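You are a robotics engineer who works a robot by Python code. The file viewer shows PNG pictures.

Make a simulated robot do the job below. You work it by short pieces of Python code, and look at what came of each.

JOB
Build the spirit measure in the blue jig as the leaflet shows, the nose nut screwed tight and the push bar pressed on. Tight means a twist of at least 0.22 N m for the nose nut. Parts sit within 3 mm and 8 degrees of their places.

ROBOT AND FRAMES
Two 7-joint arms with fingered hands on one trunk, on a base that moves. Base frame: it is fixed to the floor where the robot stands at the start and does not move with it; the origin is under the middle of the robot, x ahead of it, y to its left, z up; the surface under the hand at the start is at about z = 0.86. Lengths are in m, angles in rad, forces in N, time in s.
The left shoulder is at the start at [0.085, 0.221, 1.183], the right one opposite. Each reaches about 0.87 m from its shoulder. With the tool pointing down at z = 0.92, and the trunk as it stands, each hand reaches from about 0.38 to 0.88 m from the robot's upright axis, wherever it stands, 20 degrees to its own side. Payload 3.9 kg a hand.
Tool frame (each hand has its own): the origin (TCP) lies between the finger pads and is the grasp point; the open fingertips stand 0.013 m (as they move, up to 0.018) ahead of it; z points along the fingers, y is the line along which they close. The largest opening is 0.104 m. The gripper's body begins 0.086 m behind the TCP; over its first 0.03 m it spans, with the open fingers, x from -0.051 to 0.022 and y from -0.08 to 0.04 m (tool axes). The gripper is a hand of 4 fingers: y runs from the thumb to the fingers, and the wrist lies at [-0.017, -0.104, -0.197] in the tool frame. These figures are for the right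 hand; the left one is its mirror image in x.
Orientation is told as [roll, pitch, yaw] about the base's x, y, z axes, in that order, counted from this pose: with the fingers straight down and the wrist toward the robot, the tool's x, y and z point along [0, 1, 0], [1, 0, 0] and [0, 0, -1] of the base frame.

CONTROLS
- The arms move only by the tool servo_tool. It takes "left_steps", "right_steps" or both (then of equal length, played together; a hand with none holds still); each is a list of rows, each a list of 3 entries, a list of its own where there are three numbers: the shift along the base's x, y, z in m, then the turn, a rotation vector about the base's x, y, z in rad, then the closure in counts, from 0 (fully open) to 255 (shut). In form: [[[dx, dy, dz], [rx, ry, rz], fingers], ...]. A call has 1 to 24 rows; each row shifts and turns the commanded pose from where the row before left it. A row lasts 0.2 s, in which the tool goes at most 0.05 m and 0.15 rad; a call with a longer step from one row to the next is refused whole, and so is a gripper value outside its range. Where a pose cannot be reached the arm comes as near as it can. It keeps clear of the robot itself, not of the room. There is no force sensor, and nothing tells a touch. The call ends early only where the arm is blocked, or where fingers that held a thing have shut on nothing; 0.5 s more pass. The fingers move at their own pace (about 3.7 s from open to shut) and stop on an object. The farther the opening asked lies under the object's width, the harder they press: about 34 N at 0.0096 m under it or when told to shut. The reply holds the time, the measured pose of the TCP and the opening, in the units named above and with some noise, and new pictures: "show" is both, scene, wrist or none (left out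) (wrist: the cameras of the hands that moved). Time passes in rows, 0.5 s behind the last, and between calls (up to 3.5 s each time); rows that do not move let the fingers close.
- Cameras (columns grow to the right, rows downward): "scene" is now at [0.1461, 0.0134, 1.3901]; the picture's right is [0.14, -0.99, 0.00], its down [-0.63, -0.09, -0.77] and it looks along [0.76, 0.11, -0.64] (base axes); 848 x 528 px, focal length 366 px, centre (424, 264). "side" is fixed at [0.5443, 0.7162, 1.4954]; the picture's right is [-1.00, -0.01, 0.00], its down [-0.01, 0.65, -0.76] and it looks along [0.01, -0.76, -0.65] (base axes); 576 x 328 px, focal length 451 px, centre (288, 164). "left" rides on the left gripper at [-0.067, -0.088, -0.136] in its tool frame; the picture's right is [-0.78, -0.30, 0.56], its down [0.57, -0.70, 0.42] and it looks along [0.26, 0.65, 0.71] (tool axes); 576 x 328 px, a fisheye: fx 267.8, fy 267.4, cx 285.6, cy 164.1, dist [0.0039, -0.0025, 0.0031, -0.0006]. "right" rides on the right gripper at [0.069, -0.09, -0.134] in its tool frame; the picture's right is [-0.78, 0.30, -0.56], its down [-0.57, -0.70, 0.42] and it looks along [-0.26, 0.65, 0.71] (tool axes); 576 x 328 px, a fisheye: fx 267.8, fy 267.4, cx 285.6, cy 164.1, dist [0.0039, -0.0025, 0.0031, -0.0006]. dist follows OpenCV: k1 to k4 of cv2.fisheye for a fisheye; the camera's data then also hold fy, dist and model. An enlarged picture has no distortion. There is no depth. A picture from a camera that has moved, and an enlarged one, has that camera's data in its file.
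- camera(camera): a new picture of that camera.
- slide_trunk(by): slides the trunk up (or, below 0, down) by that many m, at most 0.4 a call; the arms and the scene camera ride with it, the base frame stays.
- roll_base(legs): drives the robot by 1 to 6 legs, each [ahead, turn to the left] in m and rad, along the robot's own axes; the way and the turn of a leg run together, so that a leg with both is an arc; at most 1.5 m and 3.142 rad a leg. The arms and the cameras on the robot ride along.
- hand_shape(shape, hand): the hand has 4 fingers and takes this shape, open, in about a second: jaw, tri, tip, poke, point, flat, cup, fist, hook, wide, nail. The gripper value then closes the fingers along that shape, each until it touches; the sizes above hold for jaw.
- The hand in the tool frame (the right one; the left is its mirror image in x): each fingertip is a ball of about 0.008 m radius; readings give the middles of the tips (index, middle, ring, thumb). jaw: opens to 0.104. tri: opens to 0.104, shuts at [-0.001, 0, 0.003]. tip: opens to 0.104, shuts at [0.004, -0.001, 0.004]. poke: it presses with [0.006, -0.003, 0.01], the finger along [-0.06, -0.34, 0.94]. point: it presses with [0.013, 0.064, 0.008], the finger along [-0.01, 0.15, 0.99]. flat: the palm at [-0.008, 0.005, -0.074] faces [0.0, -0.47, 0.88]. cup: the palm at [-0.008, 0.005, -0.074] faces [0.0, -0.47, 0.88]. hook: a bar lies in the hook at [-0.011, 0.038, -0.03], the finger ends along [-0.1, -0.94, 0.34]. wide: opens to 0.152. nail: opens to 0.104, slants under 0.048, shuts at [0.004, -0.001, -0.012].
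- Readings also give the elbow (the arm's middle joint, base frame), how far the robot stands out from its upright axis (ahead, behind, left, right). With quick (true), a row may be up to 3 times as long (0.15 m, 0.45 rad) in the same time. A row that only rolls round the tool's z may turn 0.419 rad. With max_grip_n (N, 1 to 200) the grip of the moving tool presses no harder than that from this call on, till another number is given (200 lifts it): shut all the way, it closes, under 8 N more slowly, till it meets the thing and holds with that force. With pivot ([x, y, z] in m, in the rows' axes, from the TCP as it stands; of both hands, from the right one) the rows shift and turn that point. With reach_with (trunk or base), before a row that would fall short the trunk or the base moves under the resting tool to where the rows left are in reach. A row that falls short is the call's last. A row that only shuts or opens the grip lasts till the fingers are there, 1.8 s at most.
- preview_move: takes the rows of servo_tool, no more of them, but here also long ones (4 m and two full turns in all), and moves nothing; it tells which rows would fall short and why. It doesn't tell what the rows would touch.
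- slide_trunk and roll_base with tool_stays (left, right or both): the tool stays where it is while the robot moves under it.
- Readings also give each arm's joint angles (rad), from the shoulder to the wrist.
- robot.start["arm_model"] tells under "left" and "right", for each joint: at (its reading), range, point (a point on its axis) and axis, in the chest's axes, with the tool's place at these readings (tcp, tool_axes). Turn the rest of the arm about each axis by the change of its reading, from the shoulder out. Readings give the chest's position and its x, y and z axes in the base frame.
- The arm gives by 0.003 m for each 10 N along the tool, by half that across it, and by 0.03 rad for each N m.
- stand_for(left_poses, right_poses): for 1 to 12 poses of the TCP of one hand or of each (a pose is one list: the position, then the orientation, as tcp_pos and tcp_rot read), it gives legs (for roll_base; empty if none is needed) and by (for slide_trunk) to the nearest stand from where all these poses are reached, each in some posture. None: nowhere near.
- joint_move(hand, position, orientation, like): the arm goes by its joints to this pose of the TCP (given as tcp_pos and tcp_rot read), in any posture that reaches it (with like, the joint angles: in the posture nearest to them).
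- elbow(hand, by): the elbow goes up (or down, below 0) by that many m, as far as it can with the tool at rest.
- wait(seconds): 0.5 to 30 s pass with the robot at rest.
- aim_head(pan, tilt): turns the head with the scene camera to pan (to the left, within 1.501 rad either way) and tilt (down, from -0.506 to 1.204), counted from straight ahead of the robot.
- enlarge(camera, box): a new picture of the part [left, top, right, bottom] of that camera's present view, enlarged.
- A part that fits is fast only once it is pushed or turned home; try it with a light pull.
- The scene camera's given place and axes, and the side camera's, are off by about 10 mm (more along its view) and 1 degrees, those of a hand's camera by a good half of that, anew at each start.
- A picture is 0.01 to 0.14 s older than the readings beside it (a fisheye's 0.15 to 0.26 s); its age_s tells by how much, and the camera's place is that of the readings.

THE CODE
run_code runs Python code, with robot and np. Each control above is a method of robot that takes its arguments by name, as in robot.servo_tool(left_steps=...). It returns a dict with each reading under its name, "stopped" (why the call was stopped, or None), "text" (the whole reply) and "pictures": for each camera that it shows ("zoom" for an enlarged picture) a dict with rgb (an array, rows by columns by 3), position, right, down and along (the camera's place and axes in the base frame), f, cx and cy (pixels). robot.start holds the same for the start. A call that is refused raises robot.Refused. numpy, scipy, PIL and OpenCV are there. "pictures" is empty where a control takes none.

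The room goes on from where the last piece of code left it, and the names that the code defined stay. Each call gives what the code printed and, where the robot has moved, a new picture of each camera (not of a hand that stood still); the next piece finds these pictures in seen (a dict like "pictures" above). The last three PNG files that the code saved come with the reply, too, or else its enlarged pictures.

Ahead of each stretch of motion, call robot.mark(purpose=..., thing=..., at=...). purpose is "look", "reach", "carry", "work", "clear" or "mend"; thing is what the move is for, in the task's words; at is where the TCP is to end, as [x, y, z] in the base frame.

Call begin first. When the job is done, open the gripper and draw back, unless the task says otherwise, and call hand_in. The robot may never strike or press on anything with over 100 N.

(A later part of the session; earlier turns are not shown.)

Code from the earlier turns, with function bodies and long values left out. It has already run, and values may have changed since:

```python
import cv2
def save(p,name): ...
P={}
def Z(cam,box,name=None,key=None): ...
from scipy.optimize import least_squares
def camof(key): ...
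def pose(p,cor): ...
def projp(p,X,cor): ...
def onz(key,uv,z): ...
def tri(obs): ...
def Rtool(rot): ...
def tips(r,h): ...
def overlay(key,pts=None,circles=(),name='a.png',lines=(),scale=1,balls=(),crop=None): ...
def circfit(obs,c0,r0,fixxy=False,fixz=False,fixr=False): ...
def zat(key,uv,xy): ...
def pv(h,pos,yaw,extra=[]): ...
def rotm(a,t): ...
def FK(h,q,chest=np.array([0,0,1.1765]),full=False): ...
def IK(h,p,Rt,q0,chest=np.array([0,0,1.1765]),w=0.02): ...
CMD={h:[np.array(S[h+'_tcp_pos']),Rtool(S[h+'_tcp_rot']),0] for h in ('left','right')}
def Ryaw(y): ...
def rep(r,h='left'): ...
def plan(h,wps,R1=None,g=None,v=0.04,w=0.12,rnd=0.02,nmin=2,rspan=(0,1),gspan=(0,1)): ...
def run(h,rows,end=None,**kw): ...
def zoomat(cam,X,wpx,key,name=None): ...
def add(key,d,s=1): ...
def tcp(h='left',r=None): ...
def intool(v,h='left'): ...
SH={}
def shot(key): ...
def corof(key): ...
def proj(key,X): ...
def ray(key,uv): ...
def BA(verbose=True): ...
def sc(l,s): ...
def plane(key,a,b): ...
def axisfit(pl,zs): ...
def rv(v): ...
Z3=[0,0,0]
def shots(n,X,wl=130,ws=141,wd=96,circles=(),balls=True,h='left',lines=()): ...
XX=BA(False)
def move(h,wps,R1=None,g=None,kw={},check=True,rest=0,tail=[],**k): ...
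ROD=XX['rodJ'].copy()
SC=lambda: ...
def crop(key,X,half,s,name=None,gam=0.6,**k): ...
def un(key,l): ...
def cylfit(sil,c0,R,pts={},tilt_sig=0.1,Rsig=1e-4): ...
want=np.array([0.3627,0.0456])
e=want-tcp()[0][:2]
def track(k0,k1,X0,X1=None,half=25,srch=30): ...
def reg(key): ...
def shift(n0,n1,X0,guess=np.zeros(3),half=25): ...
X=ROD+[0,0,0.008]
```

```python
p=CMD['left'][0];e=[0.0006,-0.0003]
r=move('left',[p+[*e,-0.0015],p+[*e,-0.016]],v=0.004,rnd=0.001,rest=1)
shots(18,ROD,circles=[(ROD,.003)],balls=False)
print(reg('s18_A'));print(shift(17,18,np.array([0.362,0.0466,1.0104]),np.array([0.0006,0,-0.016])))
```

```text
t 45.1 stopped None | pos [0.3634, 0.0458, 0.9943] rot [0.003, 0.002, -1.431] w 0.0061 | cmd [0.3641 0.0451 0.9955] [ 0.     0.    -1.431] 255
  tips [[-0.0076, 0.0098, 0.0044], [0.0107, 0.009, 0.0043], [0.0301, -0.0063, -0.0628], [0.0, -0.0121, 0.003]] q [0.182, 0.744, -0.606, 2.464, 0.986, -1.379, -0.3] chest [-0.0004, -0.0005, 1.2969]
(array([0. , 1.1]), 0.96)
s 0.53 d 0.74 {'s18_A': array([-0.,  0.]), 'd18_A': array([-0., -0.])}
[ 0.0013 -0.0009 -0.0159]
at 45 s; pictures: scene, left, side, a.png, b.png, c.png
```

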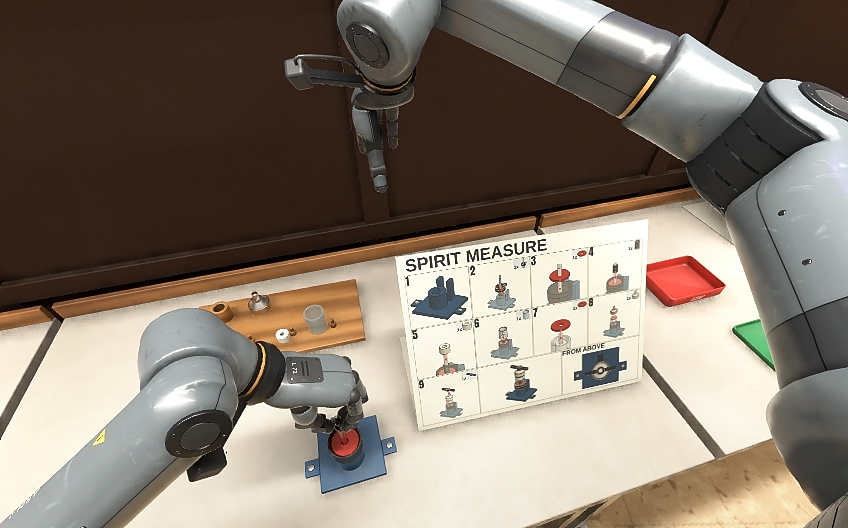

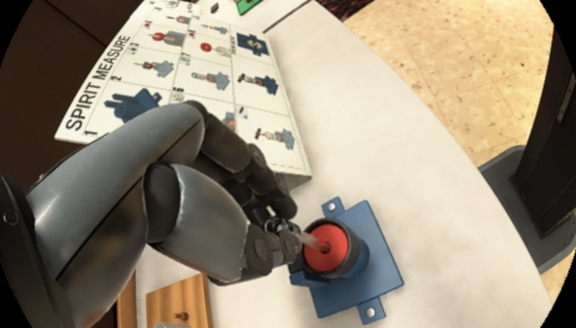

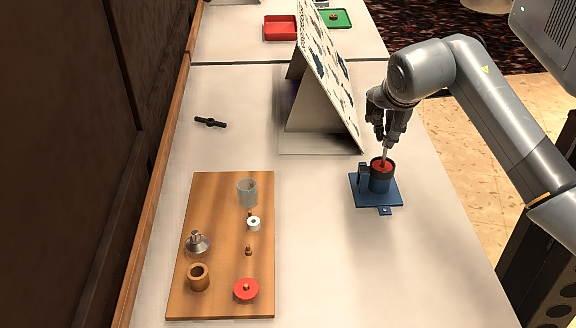

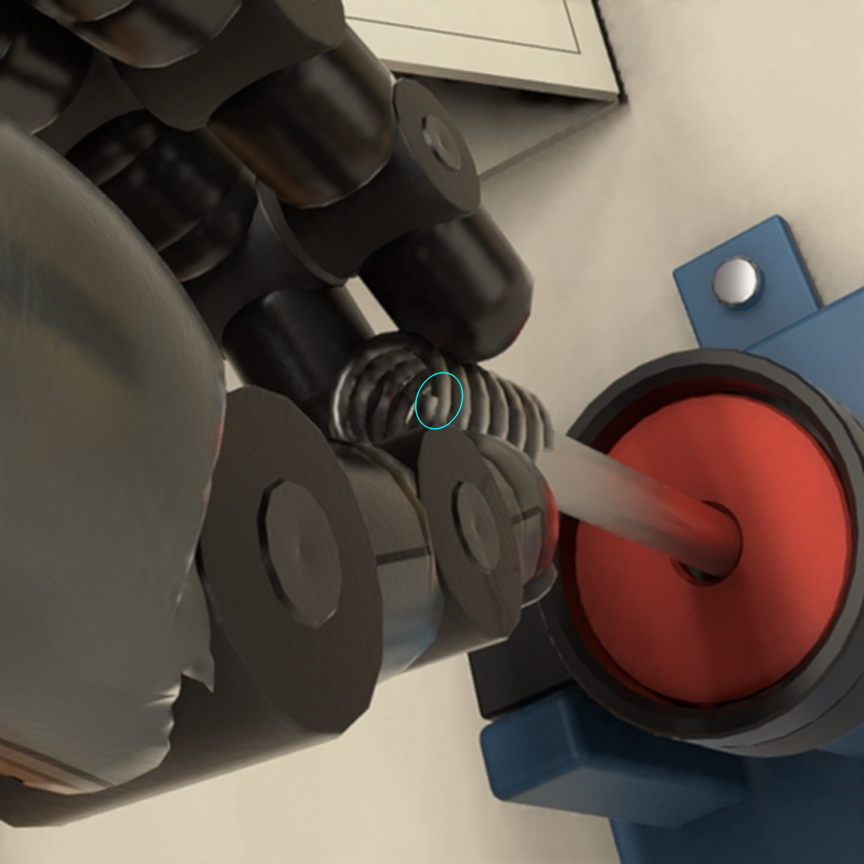

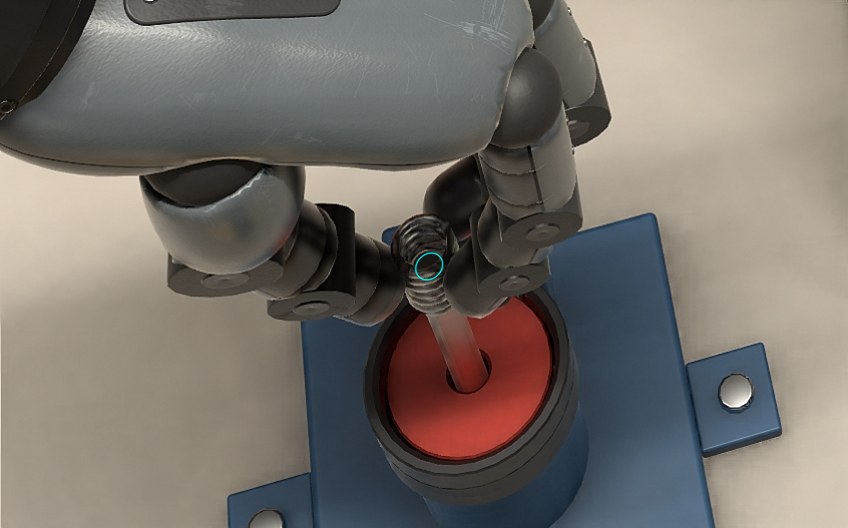

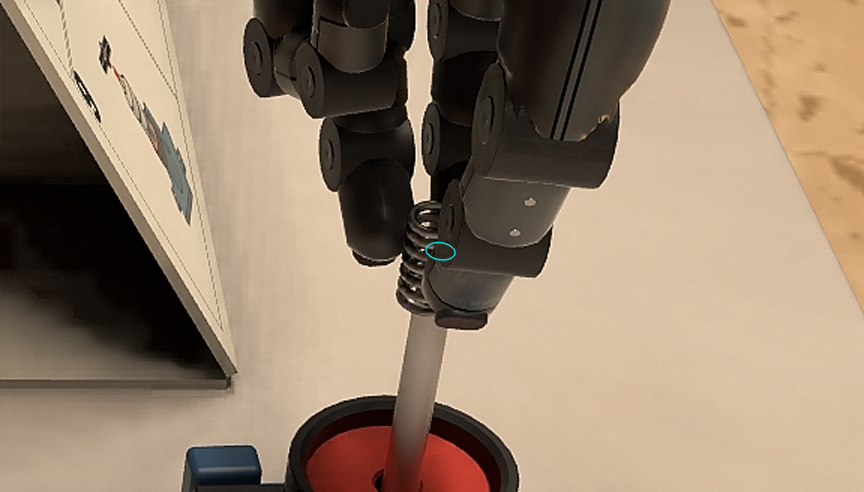

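```python
p=CMD['left'][0]
r=move('left',[p+[-0.0008,0.0005,-0.0485]],v=0.012,rest=0)
robot.mark(purpose='clear',thing='spring',at=[0.363,0.0456,0.947])
r=run('left',[[Z3,Z3,172]])
WH=XX['white'].copy();Rs=Ryaw(22);tgt=WH-Rs@[0.001,0,0]+[0.0007,0.0003,0]
robot.mark(purpose='reach',thing='white ring',at=[tgt[0],tgt[1],0.889])
p=CMD['left'][0]
rows,end=plan('left',[[p[0],p[1],1.02],[tgt[0],tgt[1],0.99],[tgt[0],tgt[1],0.916]],Rs,172,rnd=0.03,rspan=(0.2,0.9),w=0.148)
print(len(rows));print(robot.preview_move(left_steps=rows[:24])['text'])
shots(19,[ROD[0],ROD[1],0.945],circles=[([ROD[0],ROD[1],0.949],.0068)],balls=False)
```

```text
t 46.7 stopped None | pos [0.3607, 0.0459, 0.9447] rot [0.004, 0.002, -1.432] w 0.0061 | cmd [0.3633 0.0456 0.947 ] [ 0.     0.    -1.431] 255
  tips [[-0.0076, 0.0098, 0.0044], [0.0107, 0.009, 0.0043], [0.0301, -0.0063, -0.0628], [0.0, -0.0121, 0.003]] q [0.119, 0.745, -0.681, 2.384, 0.908, -1.271, -0.38] chest [-0.0004, -0.0005, 1.2969]
t 48.3 stopped None | pos [0.3609, 0.0461, 0.945] rot [0.004, 0.002, -1.432] w 0.0325 | cmd [0.3633 0.0456 0.947 ] [ 0.     0.    -1.431] 172
  tips [[-0.0086, 0.0247, 0.0042], [0.0112, 0.0246, 0.0041], [0.03, -0.0068, -0.0536], [-0.0003, -0.0251, 0.003]] q [0.119, 0.745, -0.681, 2.386, 0.908, -1.272, -0.38] chest [-0.0004, -0.0005, 1.2969]
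22
every row is in reach
left fingertips at the last pose, as now bent (base frame): [[0.637, 0.16, 0.911], [0.63, 0.179, 0.911], [0.593, 0.184, 0.969], [0.587, 0.15, 0.912]]
at 48 s; pictures: scene, left, side, a.png, b.png, c.png
```

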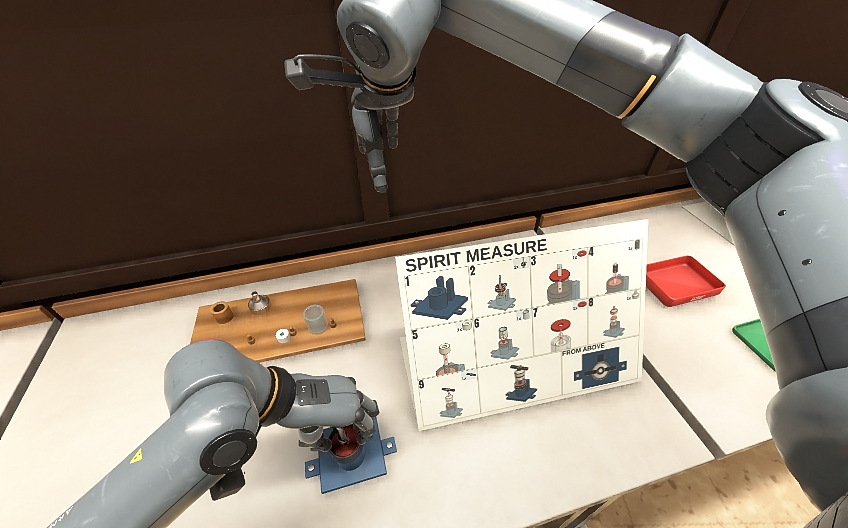

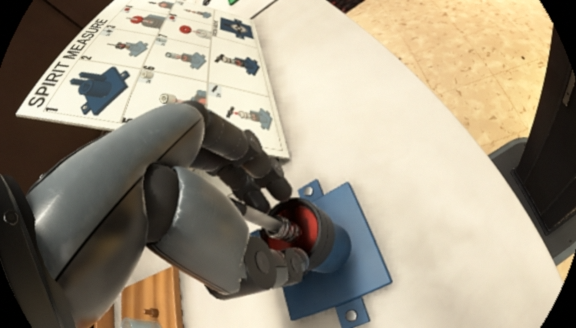

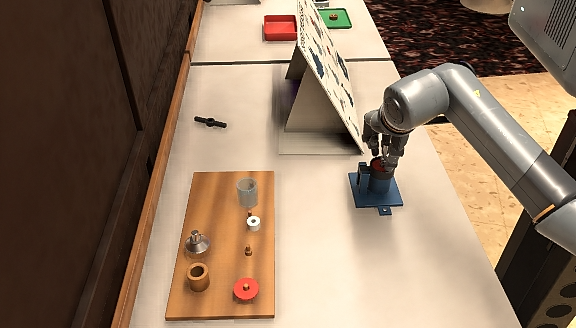

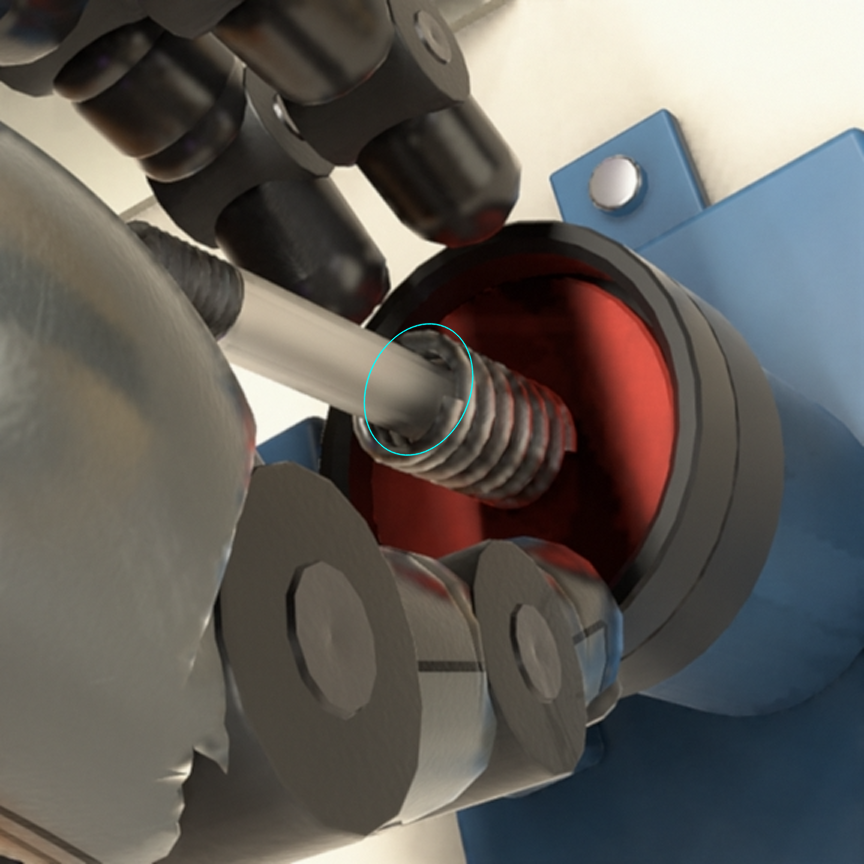

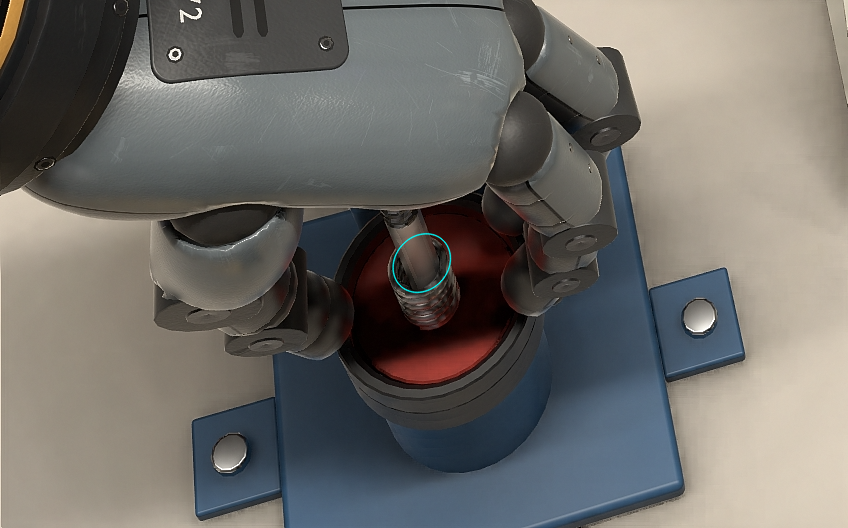

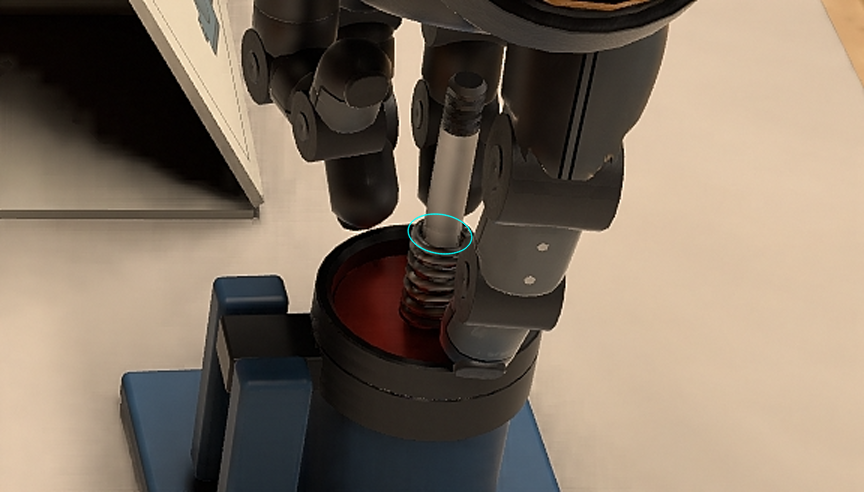

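```python
r=run('left',rows+[[Z3,Z3,172]]*2,end)
shots(20,WH,circles=[(WH,.012),(XX['peg3'],.0035)])
zoomat('scene',[0.364,0.044,0.95],141,'s20_J');zoomat('side',[0.364,0.044,0.95],96,'d20_J');
```

```text
t 53.2 stopped None | pos [0.61, 0.16, 0.9133] rot [0.003, 0.001, 0.381] w 0.0325 | cmd [0.6121 0.1592 0.916 ] [0.    0.    0.384] 172
  tips [[-0.0086, 0.0247, 0.0042], [0.0112, 0.0246, 0.0041], [0.03, -0.0068, -0.0536], [-0.0003, -0.0251, 0.003]] q [0.37, 0.344, -0.578, 1.635, -0.068, -1.415, 1.061] chest [0.0002, -0.001, 1.298]
at 53 s; pictures: scene, left, side, a.png, b.png, c.png
```

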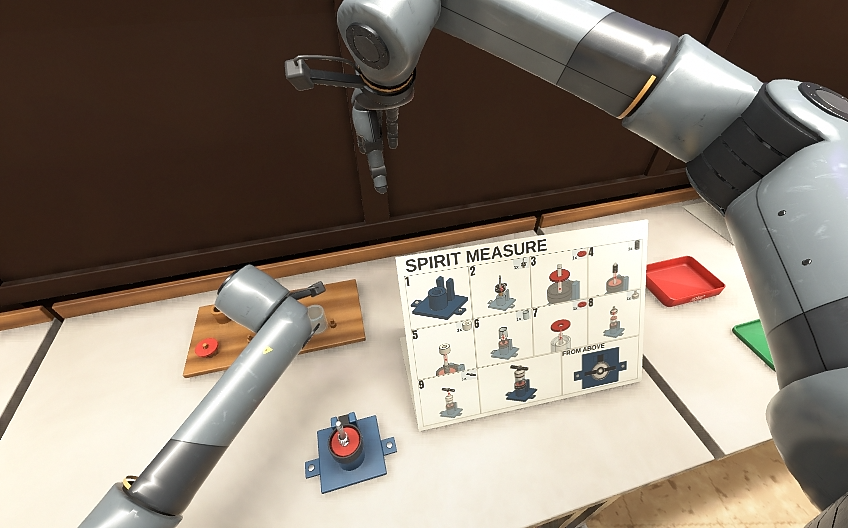

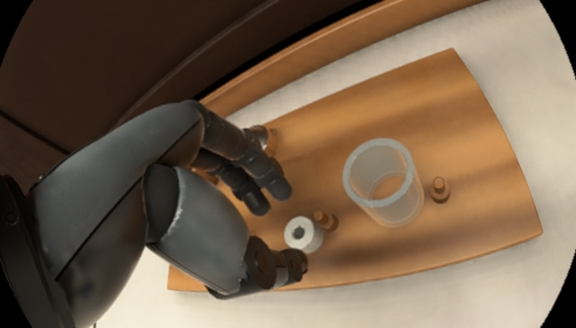

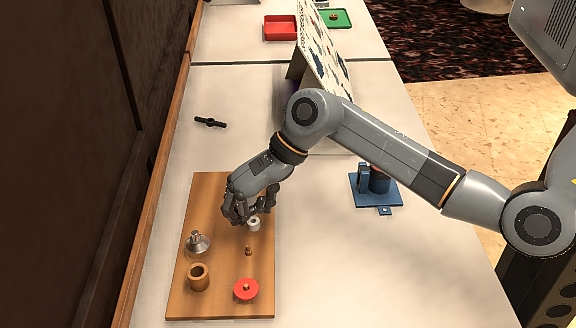

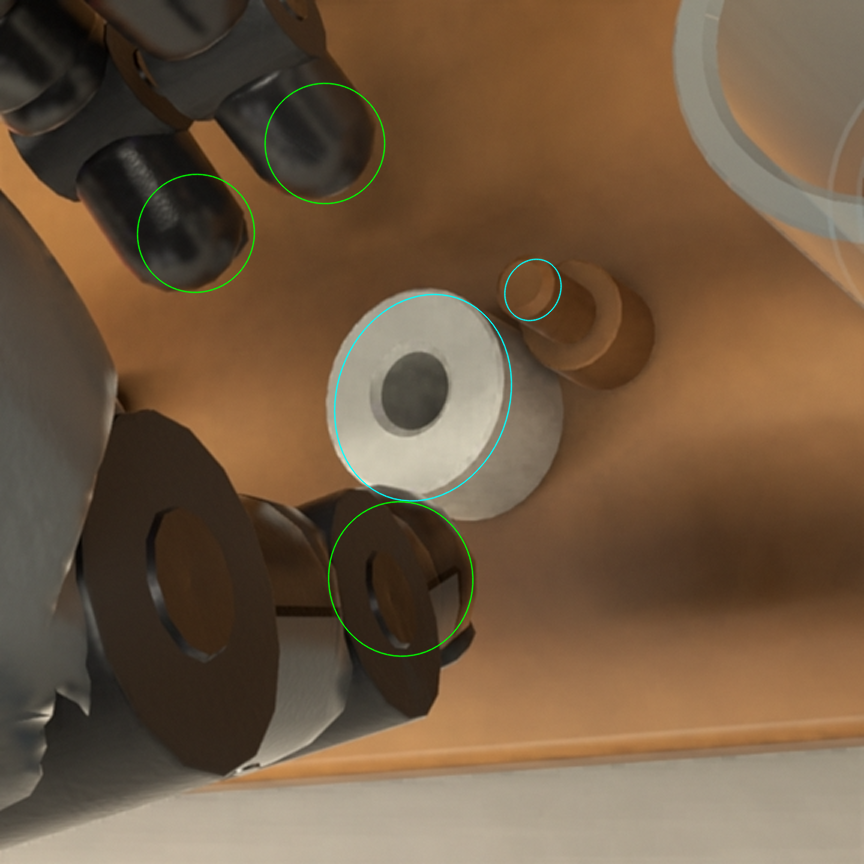

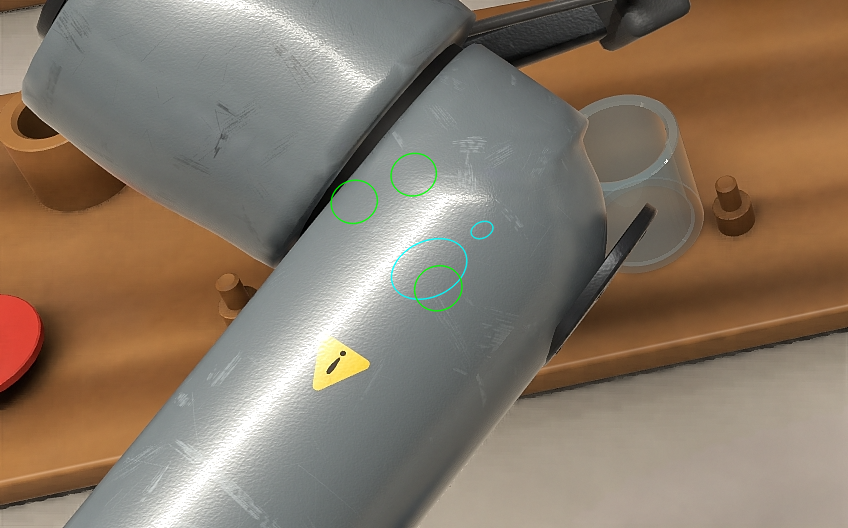

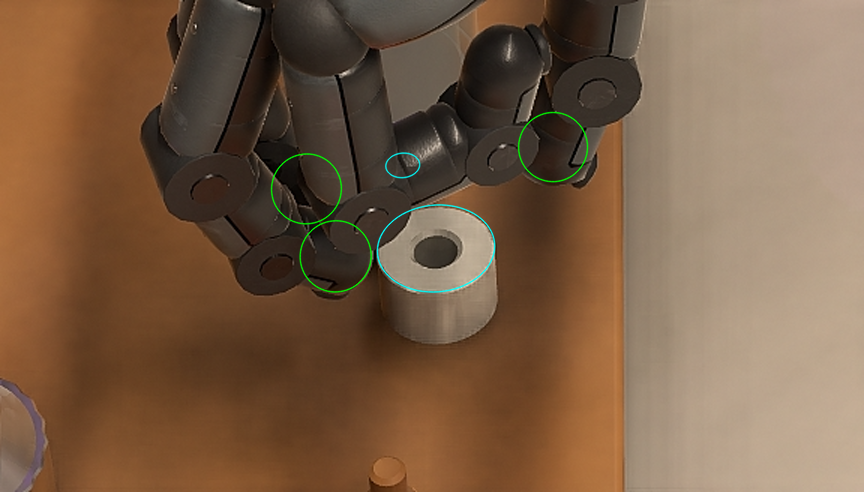

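```python
p=CMD['left'][0]
r=move('left',[p+[0.0006,-0.0001,-0.0238]],v=0.009,rest=1,tail=[255],kw=dict(max_grip_n=7))
shots(21,WH,circles=[(WH,.012),(XX['peg3'],.0035)],balls=False)
overlay('s20_J',circles=[([ROD[0],ROD[1],0.9475],.0068),([ROD[0],ROD[1],0.926],.0205)],name='b.png');
```

```text
t 55.9 stopped None | pos [0.6107, 0.1601, 0.8904] rot [0.002, 0.001, 0.381] w 0.0164 | cmd [0.6127 0.1591 0.8922] [0.    0.    0.384] 255
  tips [[-0.0085, 0.0153, 0.0041], [0.0105, 0.0142, 0.0039], [0.0307, -0.0066, -0.0587], [0.0003, -0.0183, 0.0024]] q [0.365, 0.351, -0.606, 1.587, -0.072, -1.36, 1.094] chest [0.0007, -0.0006, 1.297]
at 56 s; pictures: scene, left, side, a.png, c.png, b.png
```

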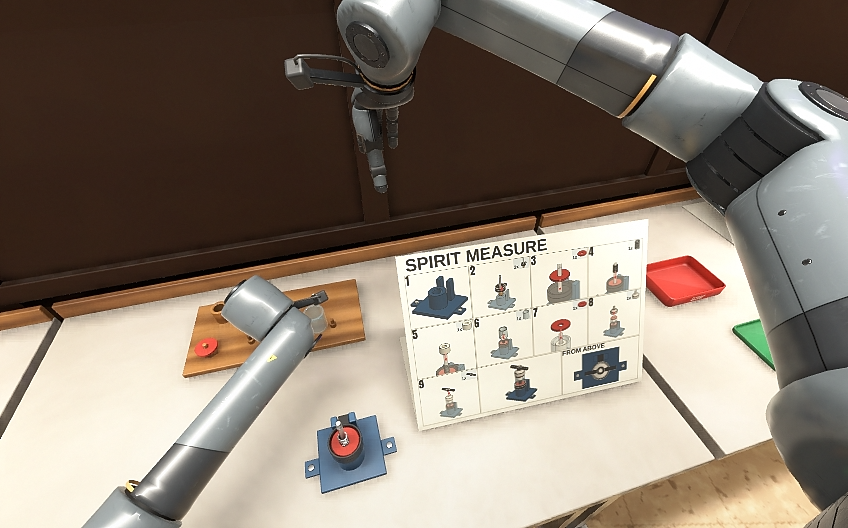

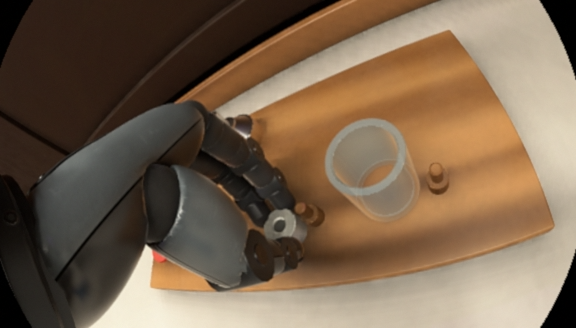

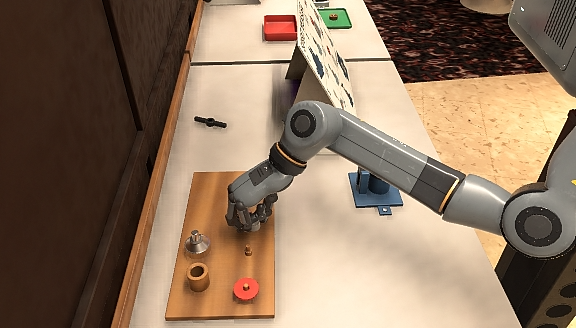

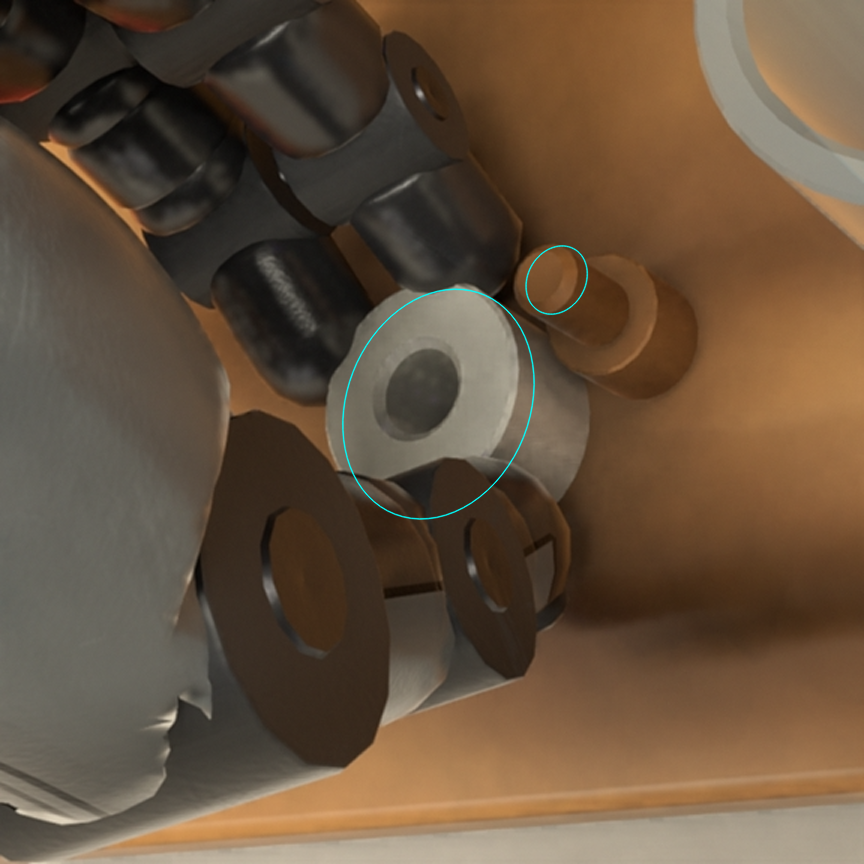

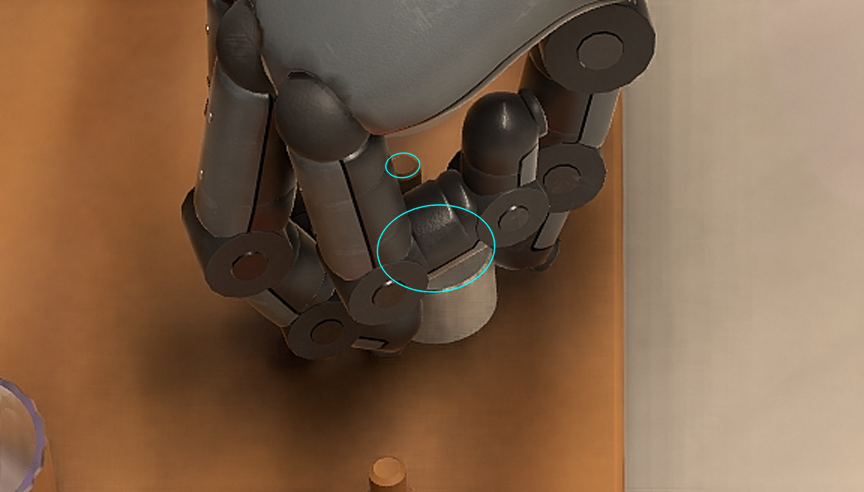

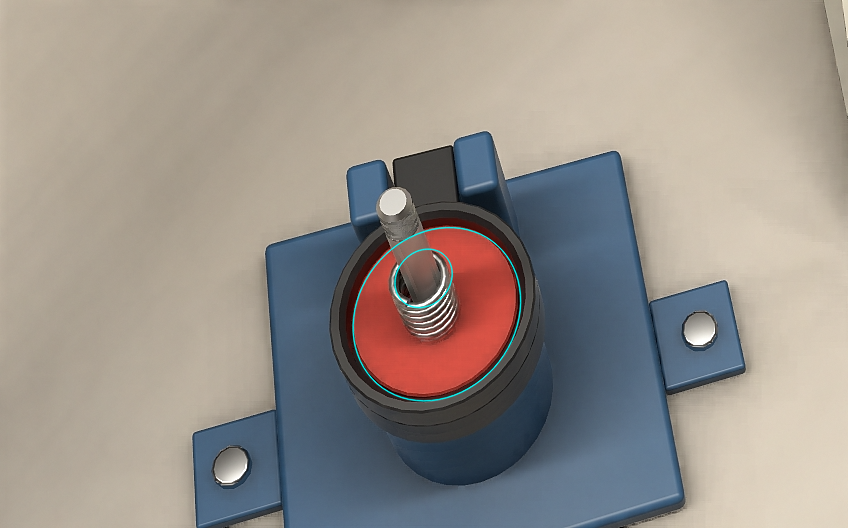

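```python
robot.mark(purpose='carry',thing='white ring',at=[0.3626,0.045,1.011])
p=CMD['left'][0]
r=move('left',[[p[0],p[1],0.99],[0.46,0.09,1.033],[0.3636,0.0450,1.033],[0.3636,0.0450,1.0125]],Ryaw(-82),rnd=0.04,rest=2,v=0.035,w=0.148,rspan=(0.08,0.78))
SC=lambda: [(intool([.001,0,0]),.012),(intool([.001,0,.016]),.012),(ROD,.003)]
shots(22,ROD+[0,0,0.005],circles=SC(),balls=False)
print(reg('s22_A'))
X=ROD+[0,0,0.008]
crop('l22_A',X,150,3,'a.png');crop('s22_A',X,100,4,'b.png');crop('d22_A',X,80,5,'c.png');
```

```text
t 60.8 stopped None | pos [0.3625, 0.0439, 1.0124] rot [-0.004, 0.002, -1.43] w 0.0164 | cmd [0.3636 0.045  1.0125] [ 0.     0.    -1.431] 255
  tips [[-0.0085, 0.0153, 0.0041], [0.0105, 0.0142, 0.0039], [0.0303, -0.0049, -0.0634], [0.0003, -0.0183, 0.0024]] q [0.213, 0.749, -0.581, 2.485, 1.028, -1.41, -0.267] chest [0.0006, -0.0006, 1.2972]
(array([0., 1.]), 0.95)
at 61 s; pictures: scene, left, side, a.png, b.png, c.png
```

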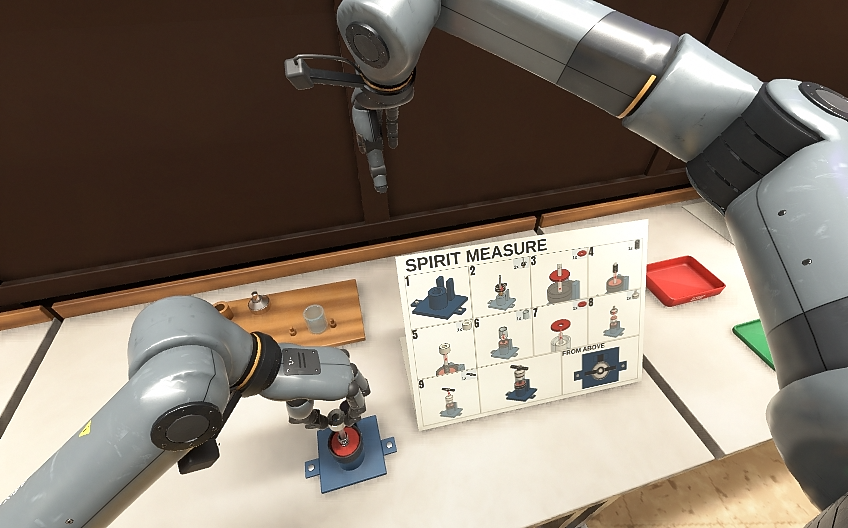

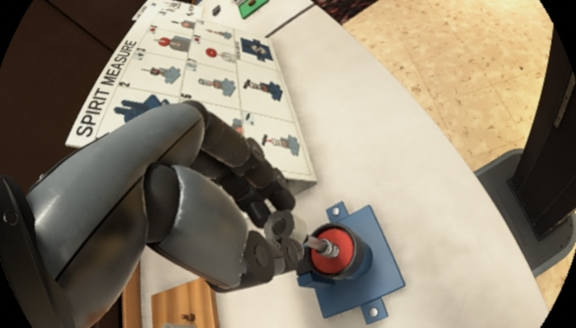

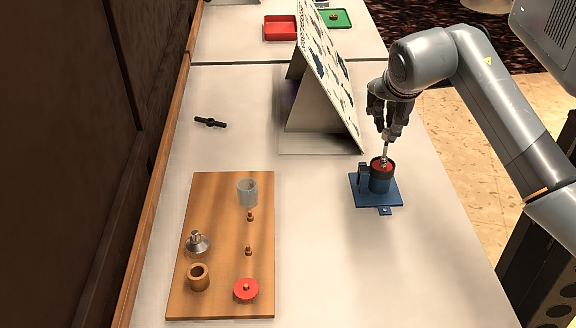

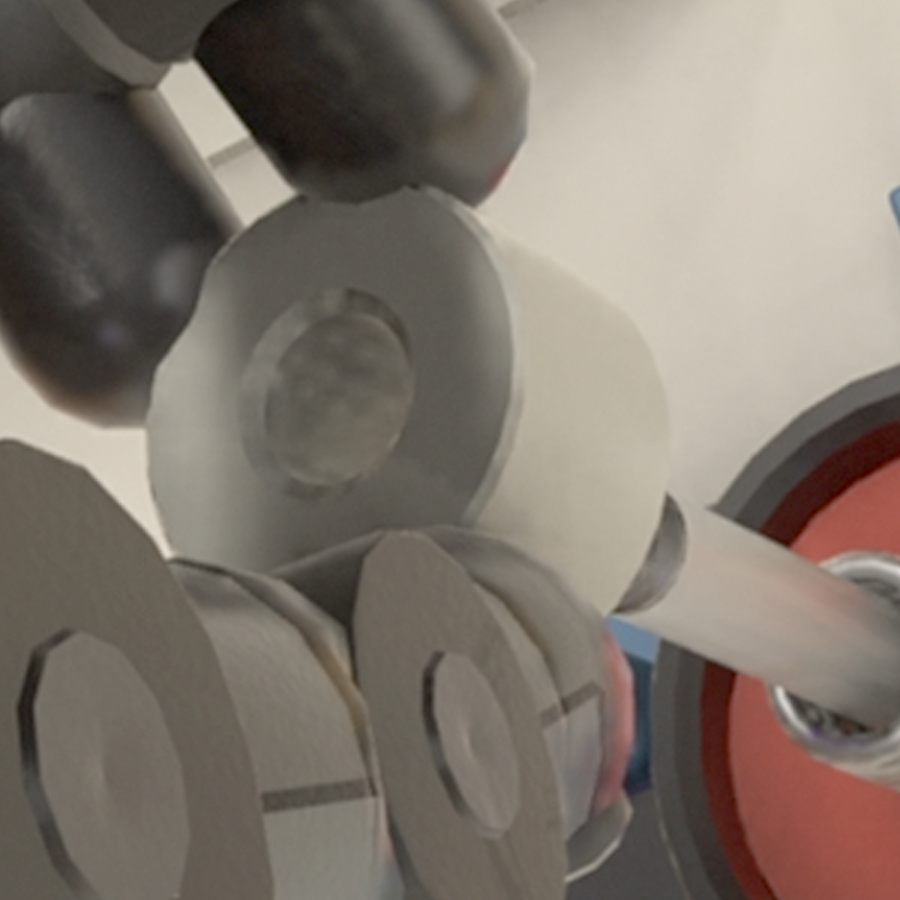

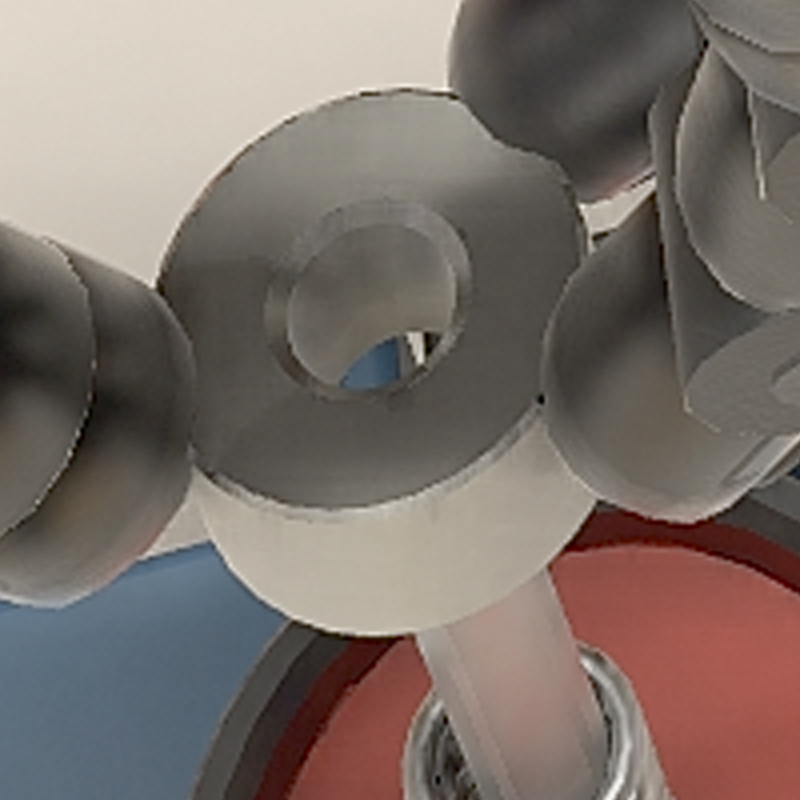

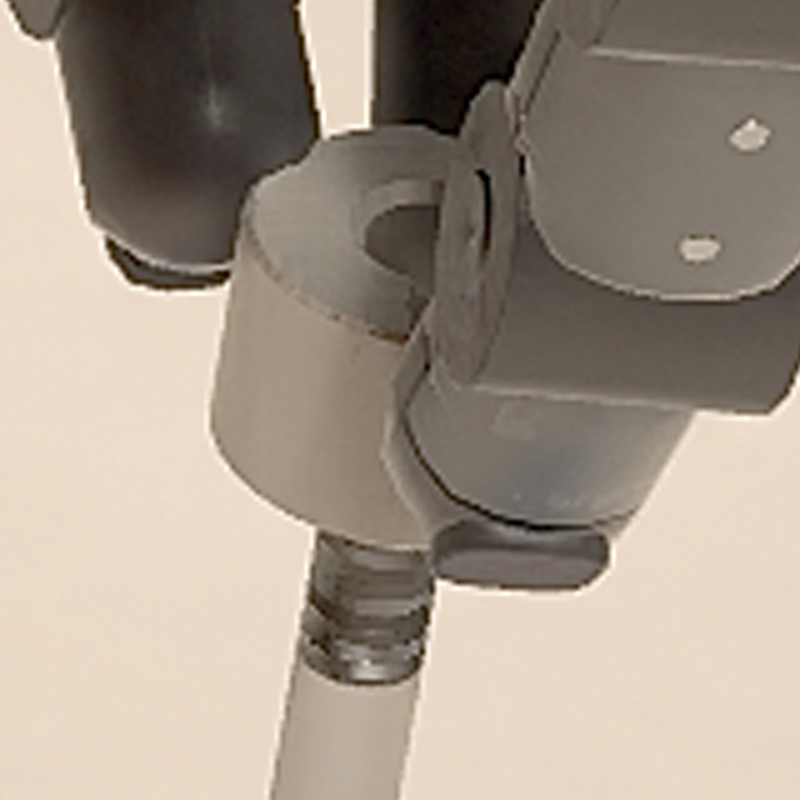

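```python
def solidfit(feats,c0,tilt_sig=0.1):
    "feats: (key, height along axis, radius, pixel list); radius 0 = axis point"
    def res(x):
        a=np.r_[x[3:5],1.];a/=np.linalg.norm(a);r=[]
        for k,h,R_,uvs in feats:
            c=x[:3]+a*h
            for uv in uvs:
                t,d=ray(k,uv)
                if R_==0: r+=list(np.cross(c-t,d)/0.00015)
                else:
                    X=t+d*((c-t)@a)/(d@a);r.append((np.linalg.norm(X-c)-R_)/0.00025)
        return r+[x[3]/tilt_sig,x[4]/tilt_sig]
    o=least_squares(res,[*c0,0,0],x_scale=0.01);print('resid mm',(o.fun*0.25).round(1));return o.x
s,d,l='s22_A','d22_A','l22_A'
F=[(s,.016,0,un(s,[(368,301)])),(s,.0157,.012,un(s,[(400,87),(160,285),(589,250),(330,517),(230,165)])),(s,.0003,.012,un(s,[(370,636),(230,565),(290,620),(480,612),(560,555)])),
(d,.0157,.012,un(d,[(240,225),(400,125),(330,320)])),(d,.016,.0056,un(d,[(350,222),(420,179)])),(d,.0003,.012,un(d,[(212,420),(250,497),(320,535),(410,548)]))]
print(solidfit(F,[.3626,.046,.995]))
print(cylfit({s:un(s,[(420,640),(549,572),(490,795),(600,720)]),d:un(d,[(297,665),(421,670),(272,790),(399,790)])},ROD,0.004,tilt_sig=0.003))
```

```text
resid mm [-0.  -0.1 -0.   0.3 -0.3  0.  -0.5 -0.  -0.3 -0.3 -0.1 -0.2 -0.  -0.4 -0.2 -0.  -0.7 -0.1 -0.7  0.1  0.4 -0.   0.  -0. ]
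[ 0.3626  0.0458  0.9955  0.0036 -0.0183]
(array([ 0.3623,  0.0456, -0.0002, -0.    ,  0.0039]), array([ 0.04,  0.07, -0.23, -0.26, -0.11, -0.02,  0.08, -0.01, -0.01, -0.  , -0.21]))
at 61 s; pictures: none, as the robot has not moved
```

```python
robot.mark(purpose='carry',thing='white ring',at=[0.3626,0.045,0.965])
p=CMD['left'][0]
r=move('left',[p+[-0.0005,0.0004,-0.022]],v=0.004,rest=1)
shots(23,ROD,circles=[(ROD,.003)],balls=False)
print(reg('s23_A'));print(shift(22,23,np.array([0.3626,0.0456,1.008]),np.array([0,0,-0.022]),half=35))
```

```text
t 62.6 stopped None | pos [0.3608, 0.0477, 0.9908] rot [-0.004, 0.002, -1.43] w 0.0164 | cmd [0.3631 0.0454 0.9905] [ 0.     0.    -1.431] 255
  tips [[-0.0085, 0.0153, 0.0041], [0.0105, 0.0142, 0.0039], [0.0303, -0.0049, -0.0634], [0.0003, -0.0183, 0.0024]] q [0.178, 0.754, -0.614, 2.459, 0.99, -1.363, -0.304] chest [0.0007, -0.0006, 1.2972]
(array([-0.1,  1.2]), 0.95)
s 0.53 d 0.89 {'s23_A': array([-6.6, 18.3]), 'd23_A': array([-10.9,  -6.9])}
[ 0.0033  0.0023 -0.0175]
at 63 s; pictures: scene, left, side, a.png, b.png, c.png
```

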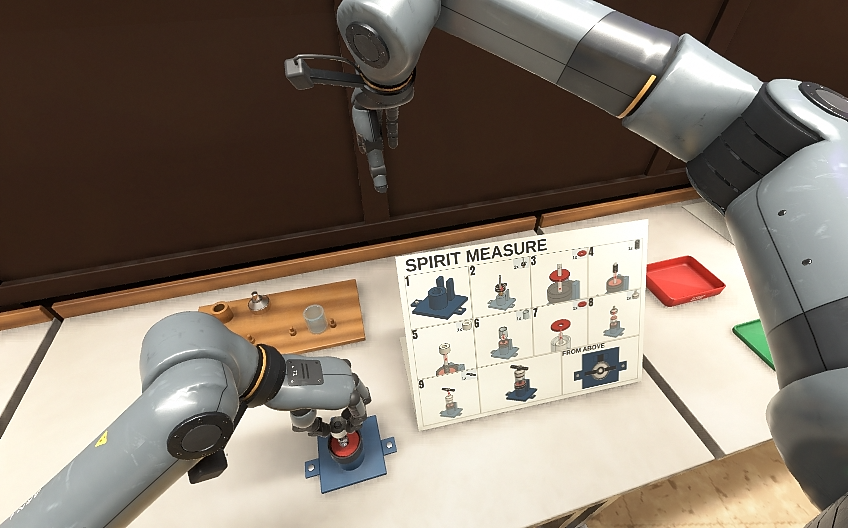

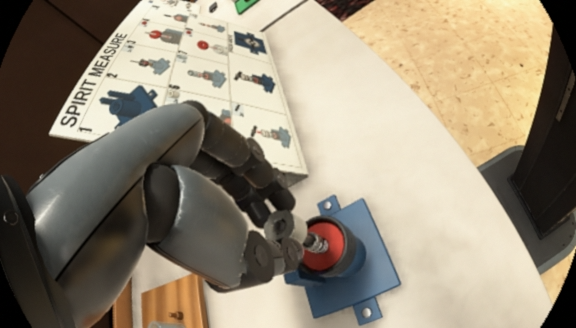

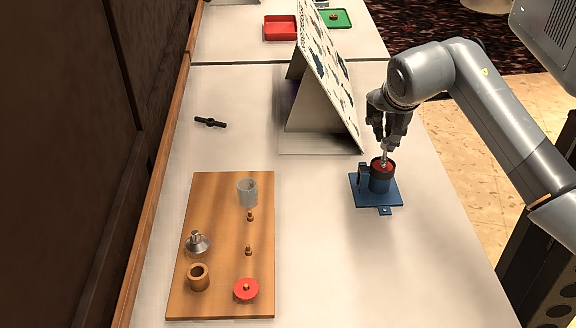

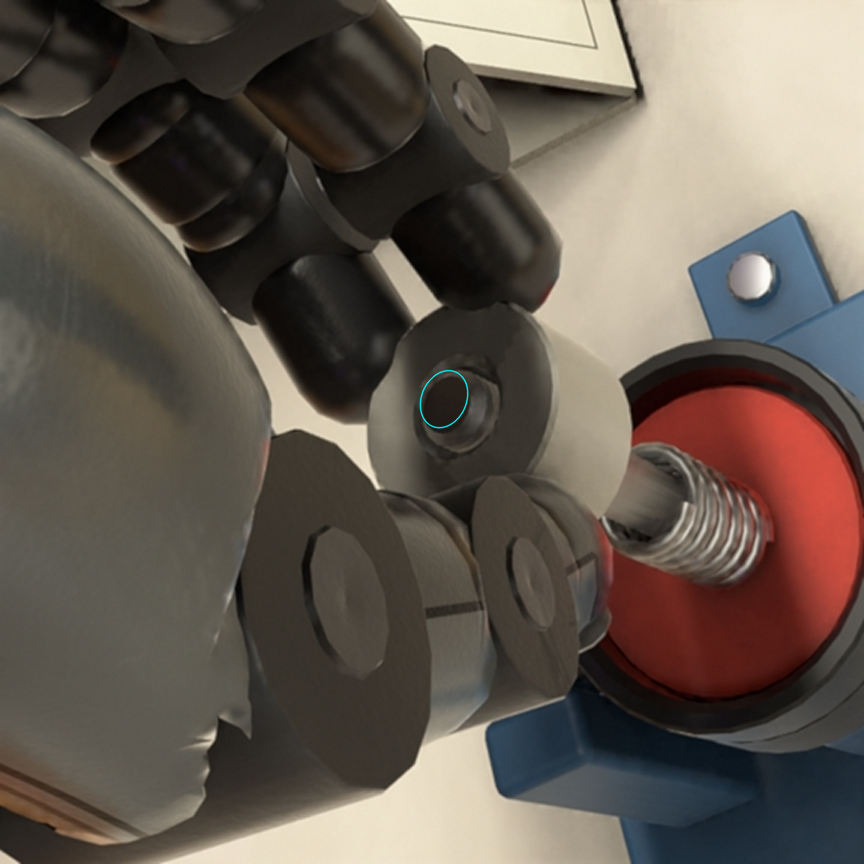

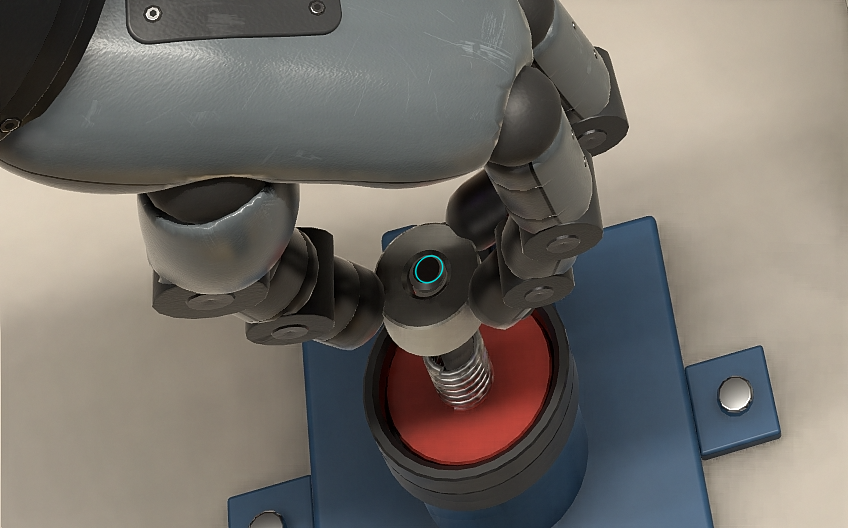

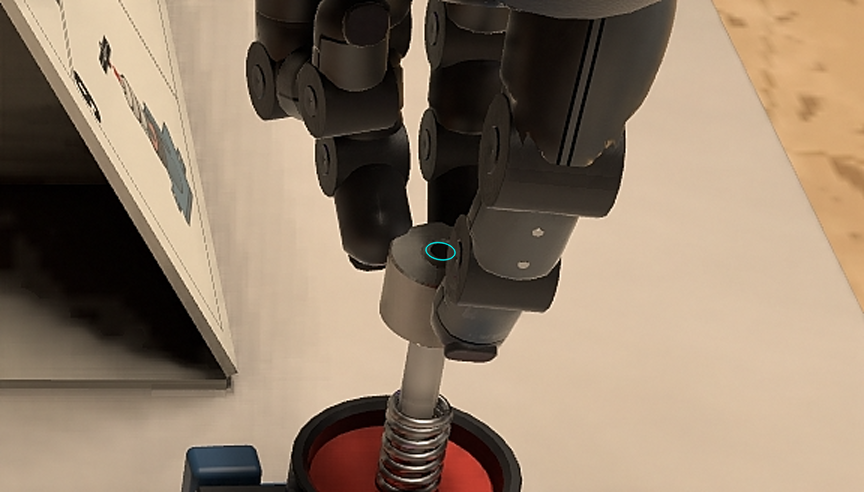

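```python
p=CMD['left'][0]
r=move('left',[p+[-0.0001,0,-0.0248]],v=0.009)
robot.mark(purpose='clear',thing='white ring',at=[0.363,0.0454,0.9657])
r=run('left',[[Z3,Z3,160]])
GL=XX['glass'].copy();Rs=Ryaw(-86);tgt=GL-Rs@[0.001,-0.0005,0]+[0.0005,0.0004,0]
robot.mark(purpose='reach',thing='glass',at=[tgt[0],tgt[1],0.915])
p=CMD['left'][0]
r=move('left',[[p[0],p[1],1.02],[tgt[0],tgt[1],1.0],[tgt[0],tgt[1],0.942]],Rs,122,rnd=0.035,gspan=(0.1,0.6),rspan=(0.2,0.8),rest=2)
shots(24,GL,circles=[(GL,.0202),(XX['peg4'],.0035)])
zoomat('scene',[0.364,0.044,0.95],141,'s24_J');zoomat('side',[0.364,0.044,0.95],96,'d24_J');
```

```text
t 63.8 stopped None | pos [0.3605, 0.0457, 0.9673] rot [-0.002, 0.0, -1.43] w 0.0171 | cmd [0.363  0.0454 0.9657] [ 0.     0.    -1.431] 255
  tips [[-0.0085, 0.0153, 0.0041], [0.0105, 0.0142, 0.0039], [0.0303, -0.0049, -0.0634], [0.0003, -0.0183, 0.0024]] q [0.148, 0.752, -0.653, 2.419, 0.946, -1.311, -0.342] chest [-0.001, -0.0001, 1.2979]
t 65.3 stopped None | pos [0.361, 0.0457, 0.9644] rot [-0.004, 0.002, -1.43] w 0.0388 | cmd [0.363  0.0454 0.9657] [ 0.     0.    -1.431] 160
  tips [[-0.009, 0.0268, 0.004], [0.0108, 0.0279, 0.0044], [0.0297, -0.0068, -0.0546], [-0.0003, -0.0281, 0.0031]] q [0.148, 0.754, -0.654, 2.416, 0.946, -1.309, -0.344] chest [0.0004, -0.0002, 1.2965]
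t 68.2 stopped None | pos [0.6263, 0.0941, 0.9406] rot [0.002, -0.003, -1.496] w 0.053 | cmd [0.626  0.0928 0.942 ] [ 0.     0.    -1.501] 122
  tips [[-0.0099, 0.0349, 0.0044], [0.0097, 0.0356, 0.004], [0.0299, -0.0073, -0.0545], [-0.0005, -0.0359, 0.0029]] q [0.77, 0.504, -0.567, 1.299, 1.337, -1.339, -0.962] chest [0.0005, -0.0003, 1.2963]
at 68 s; pictures: scene, left, side, a.png, b.png, c.png
```

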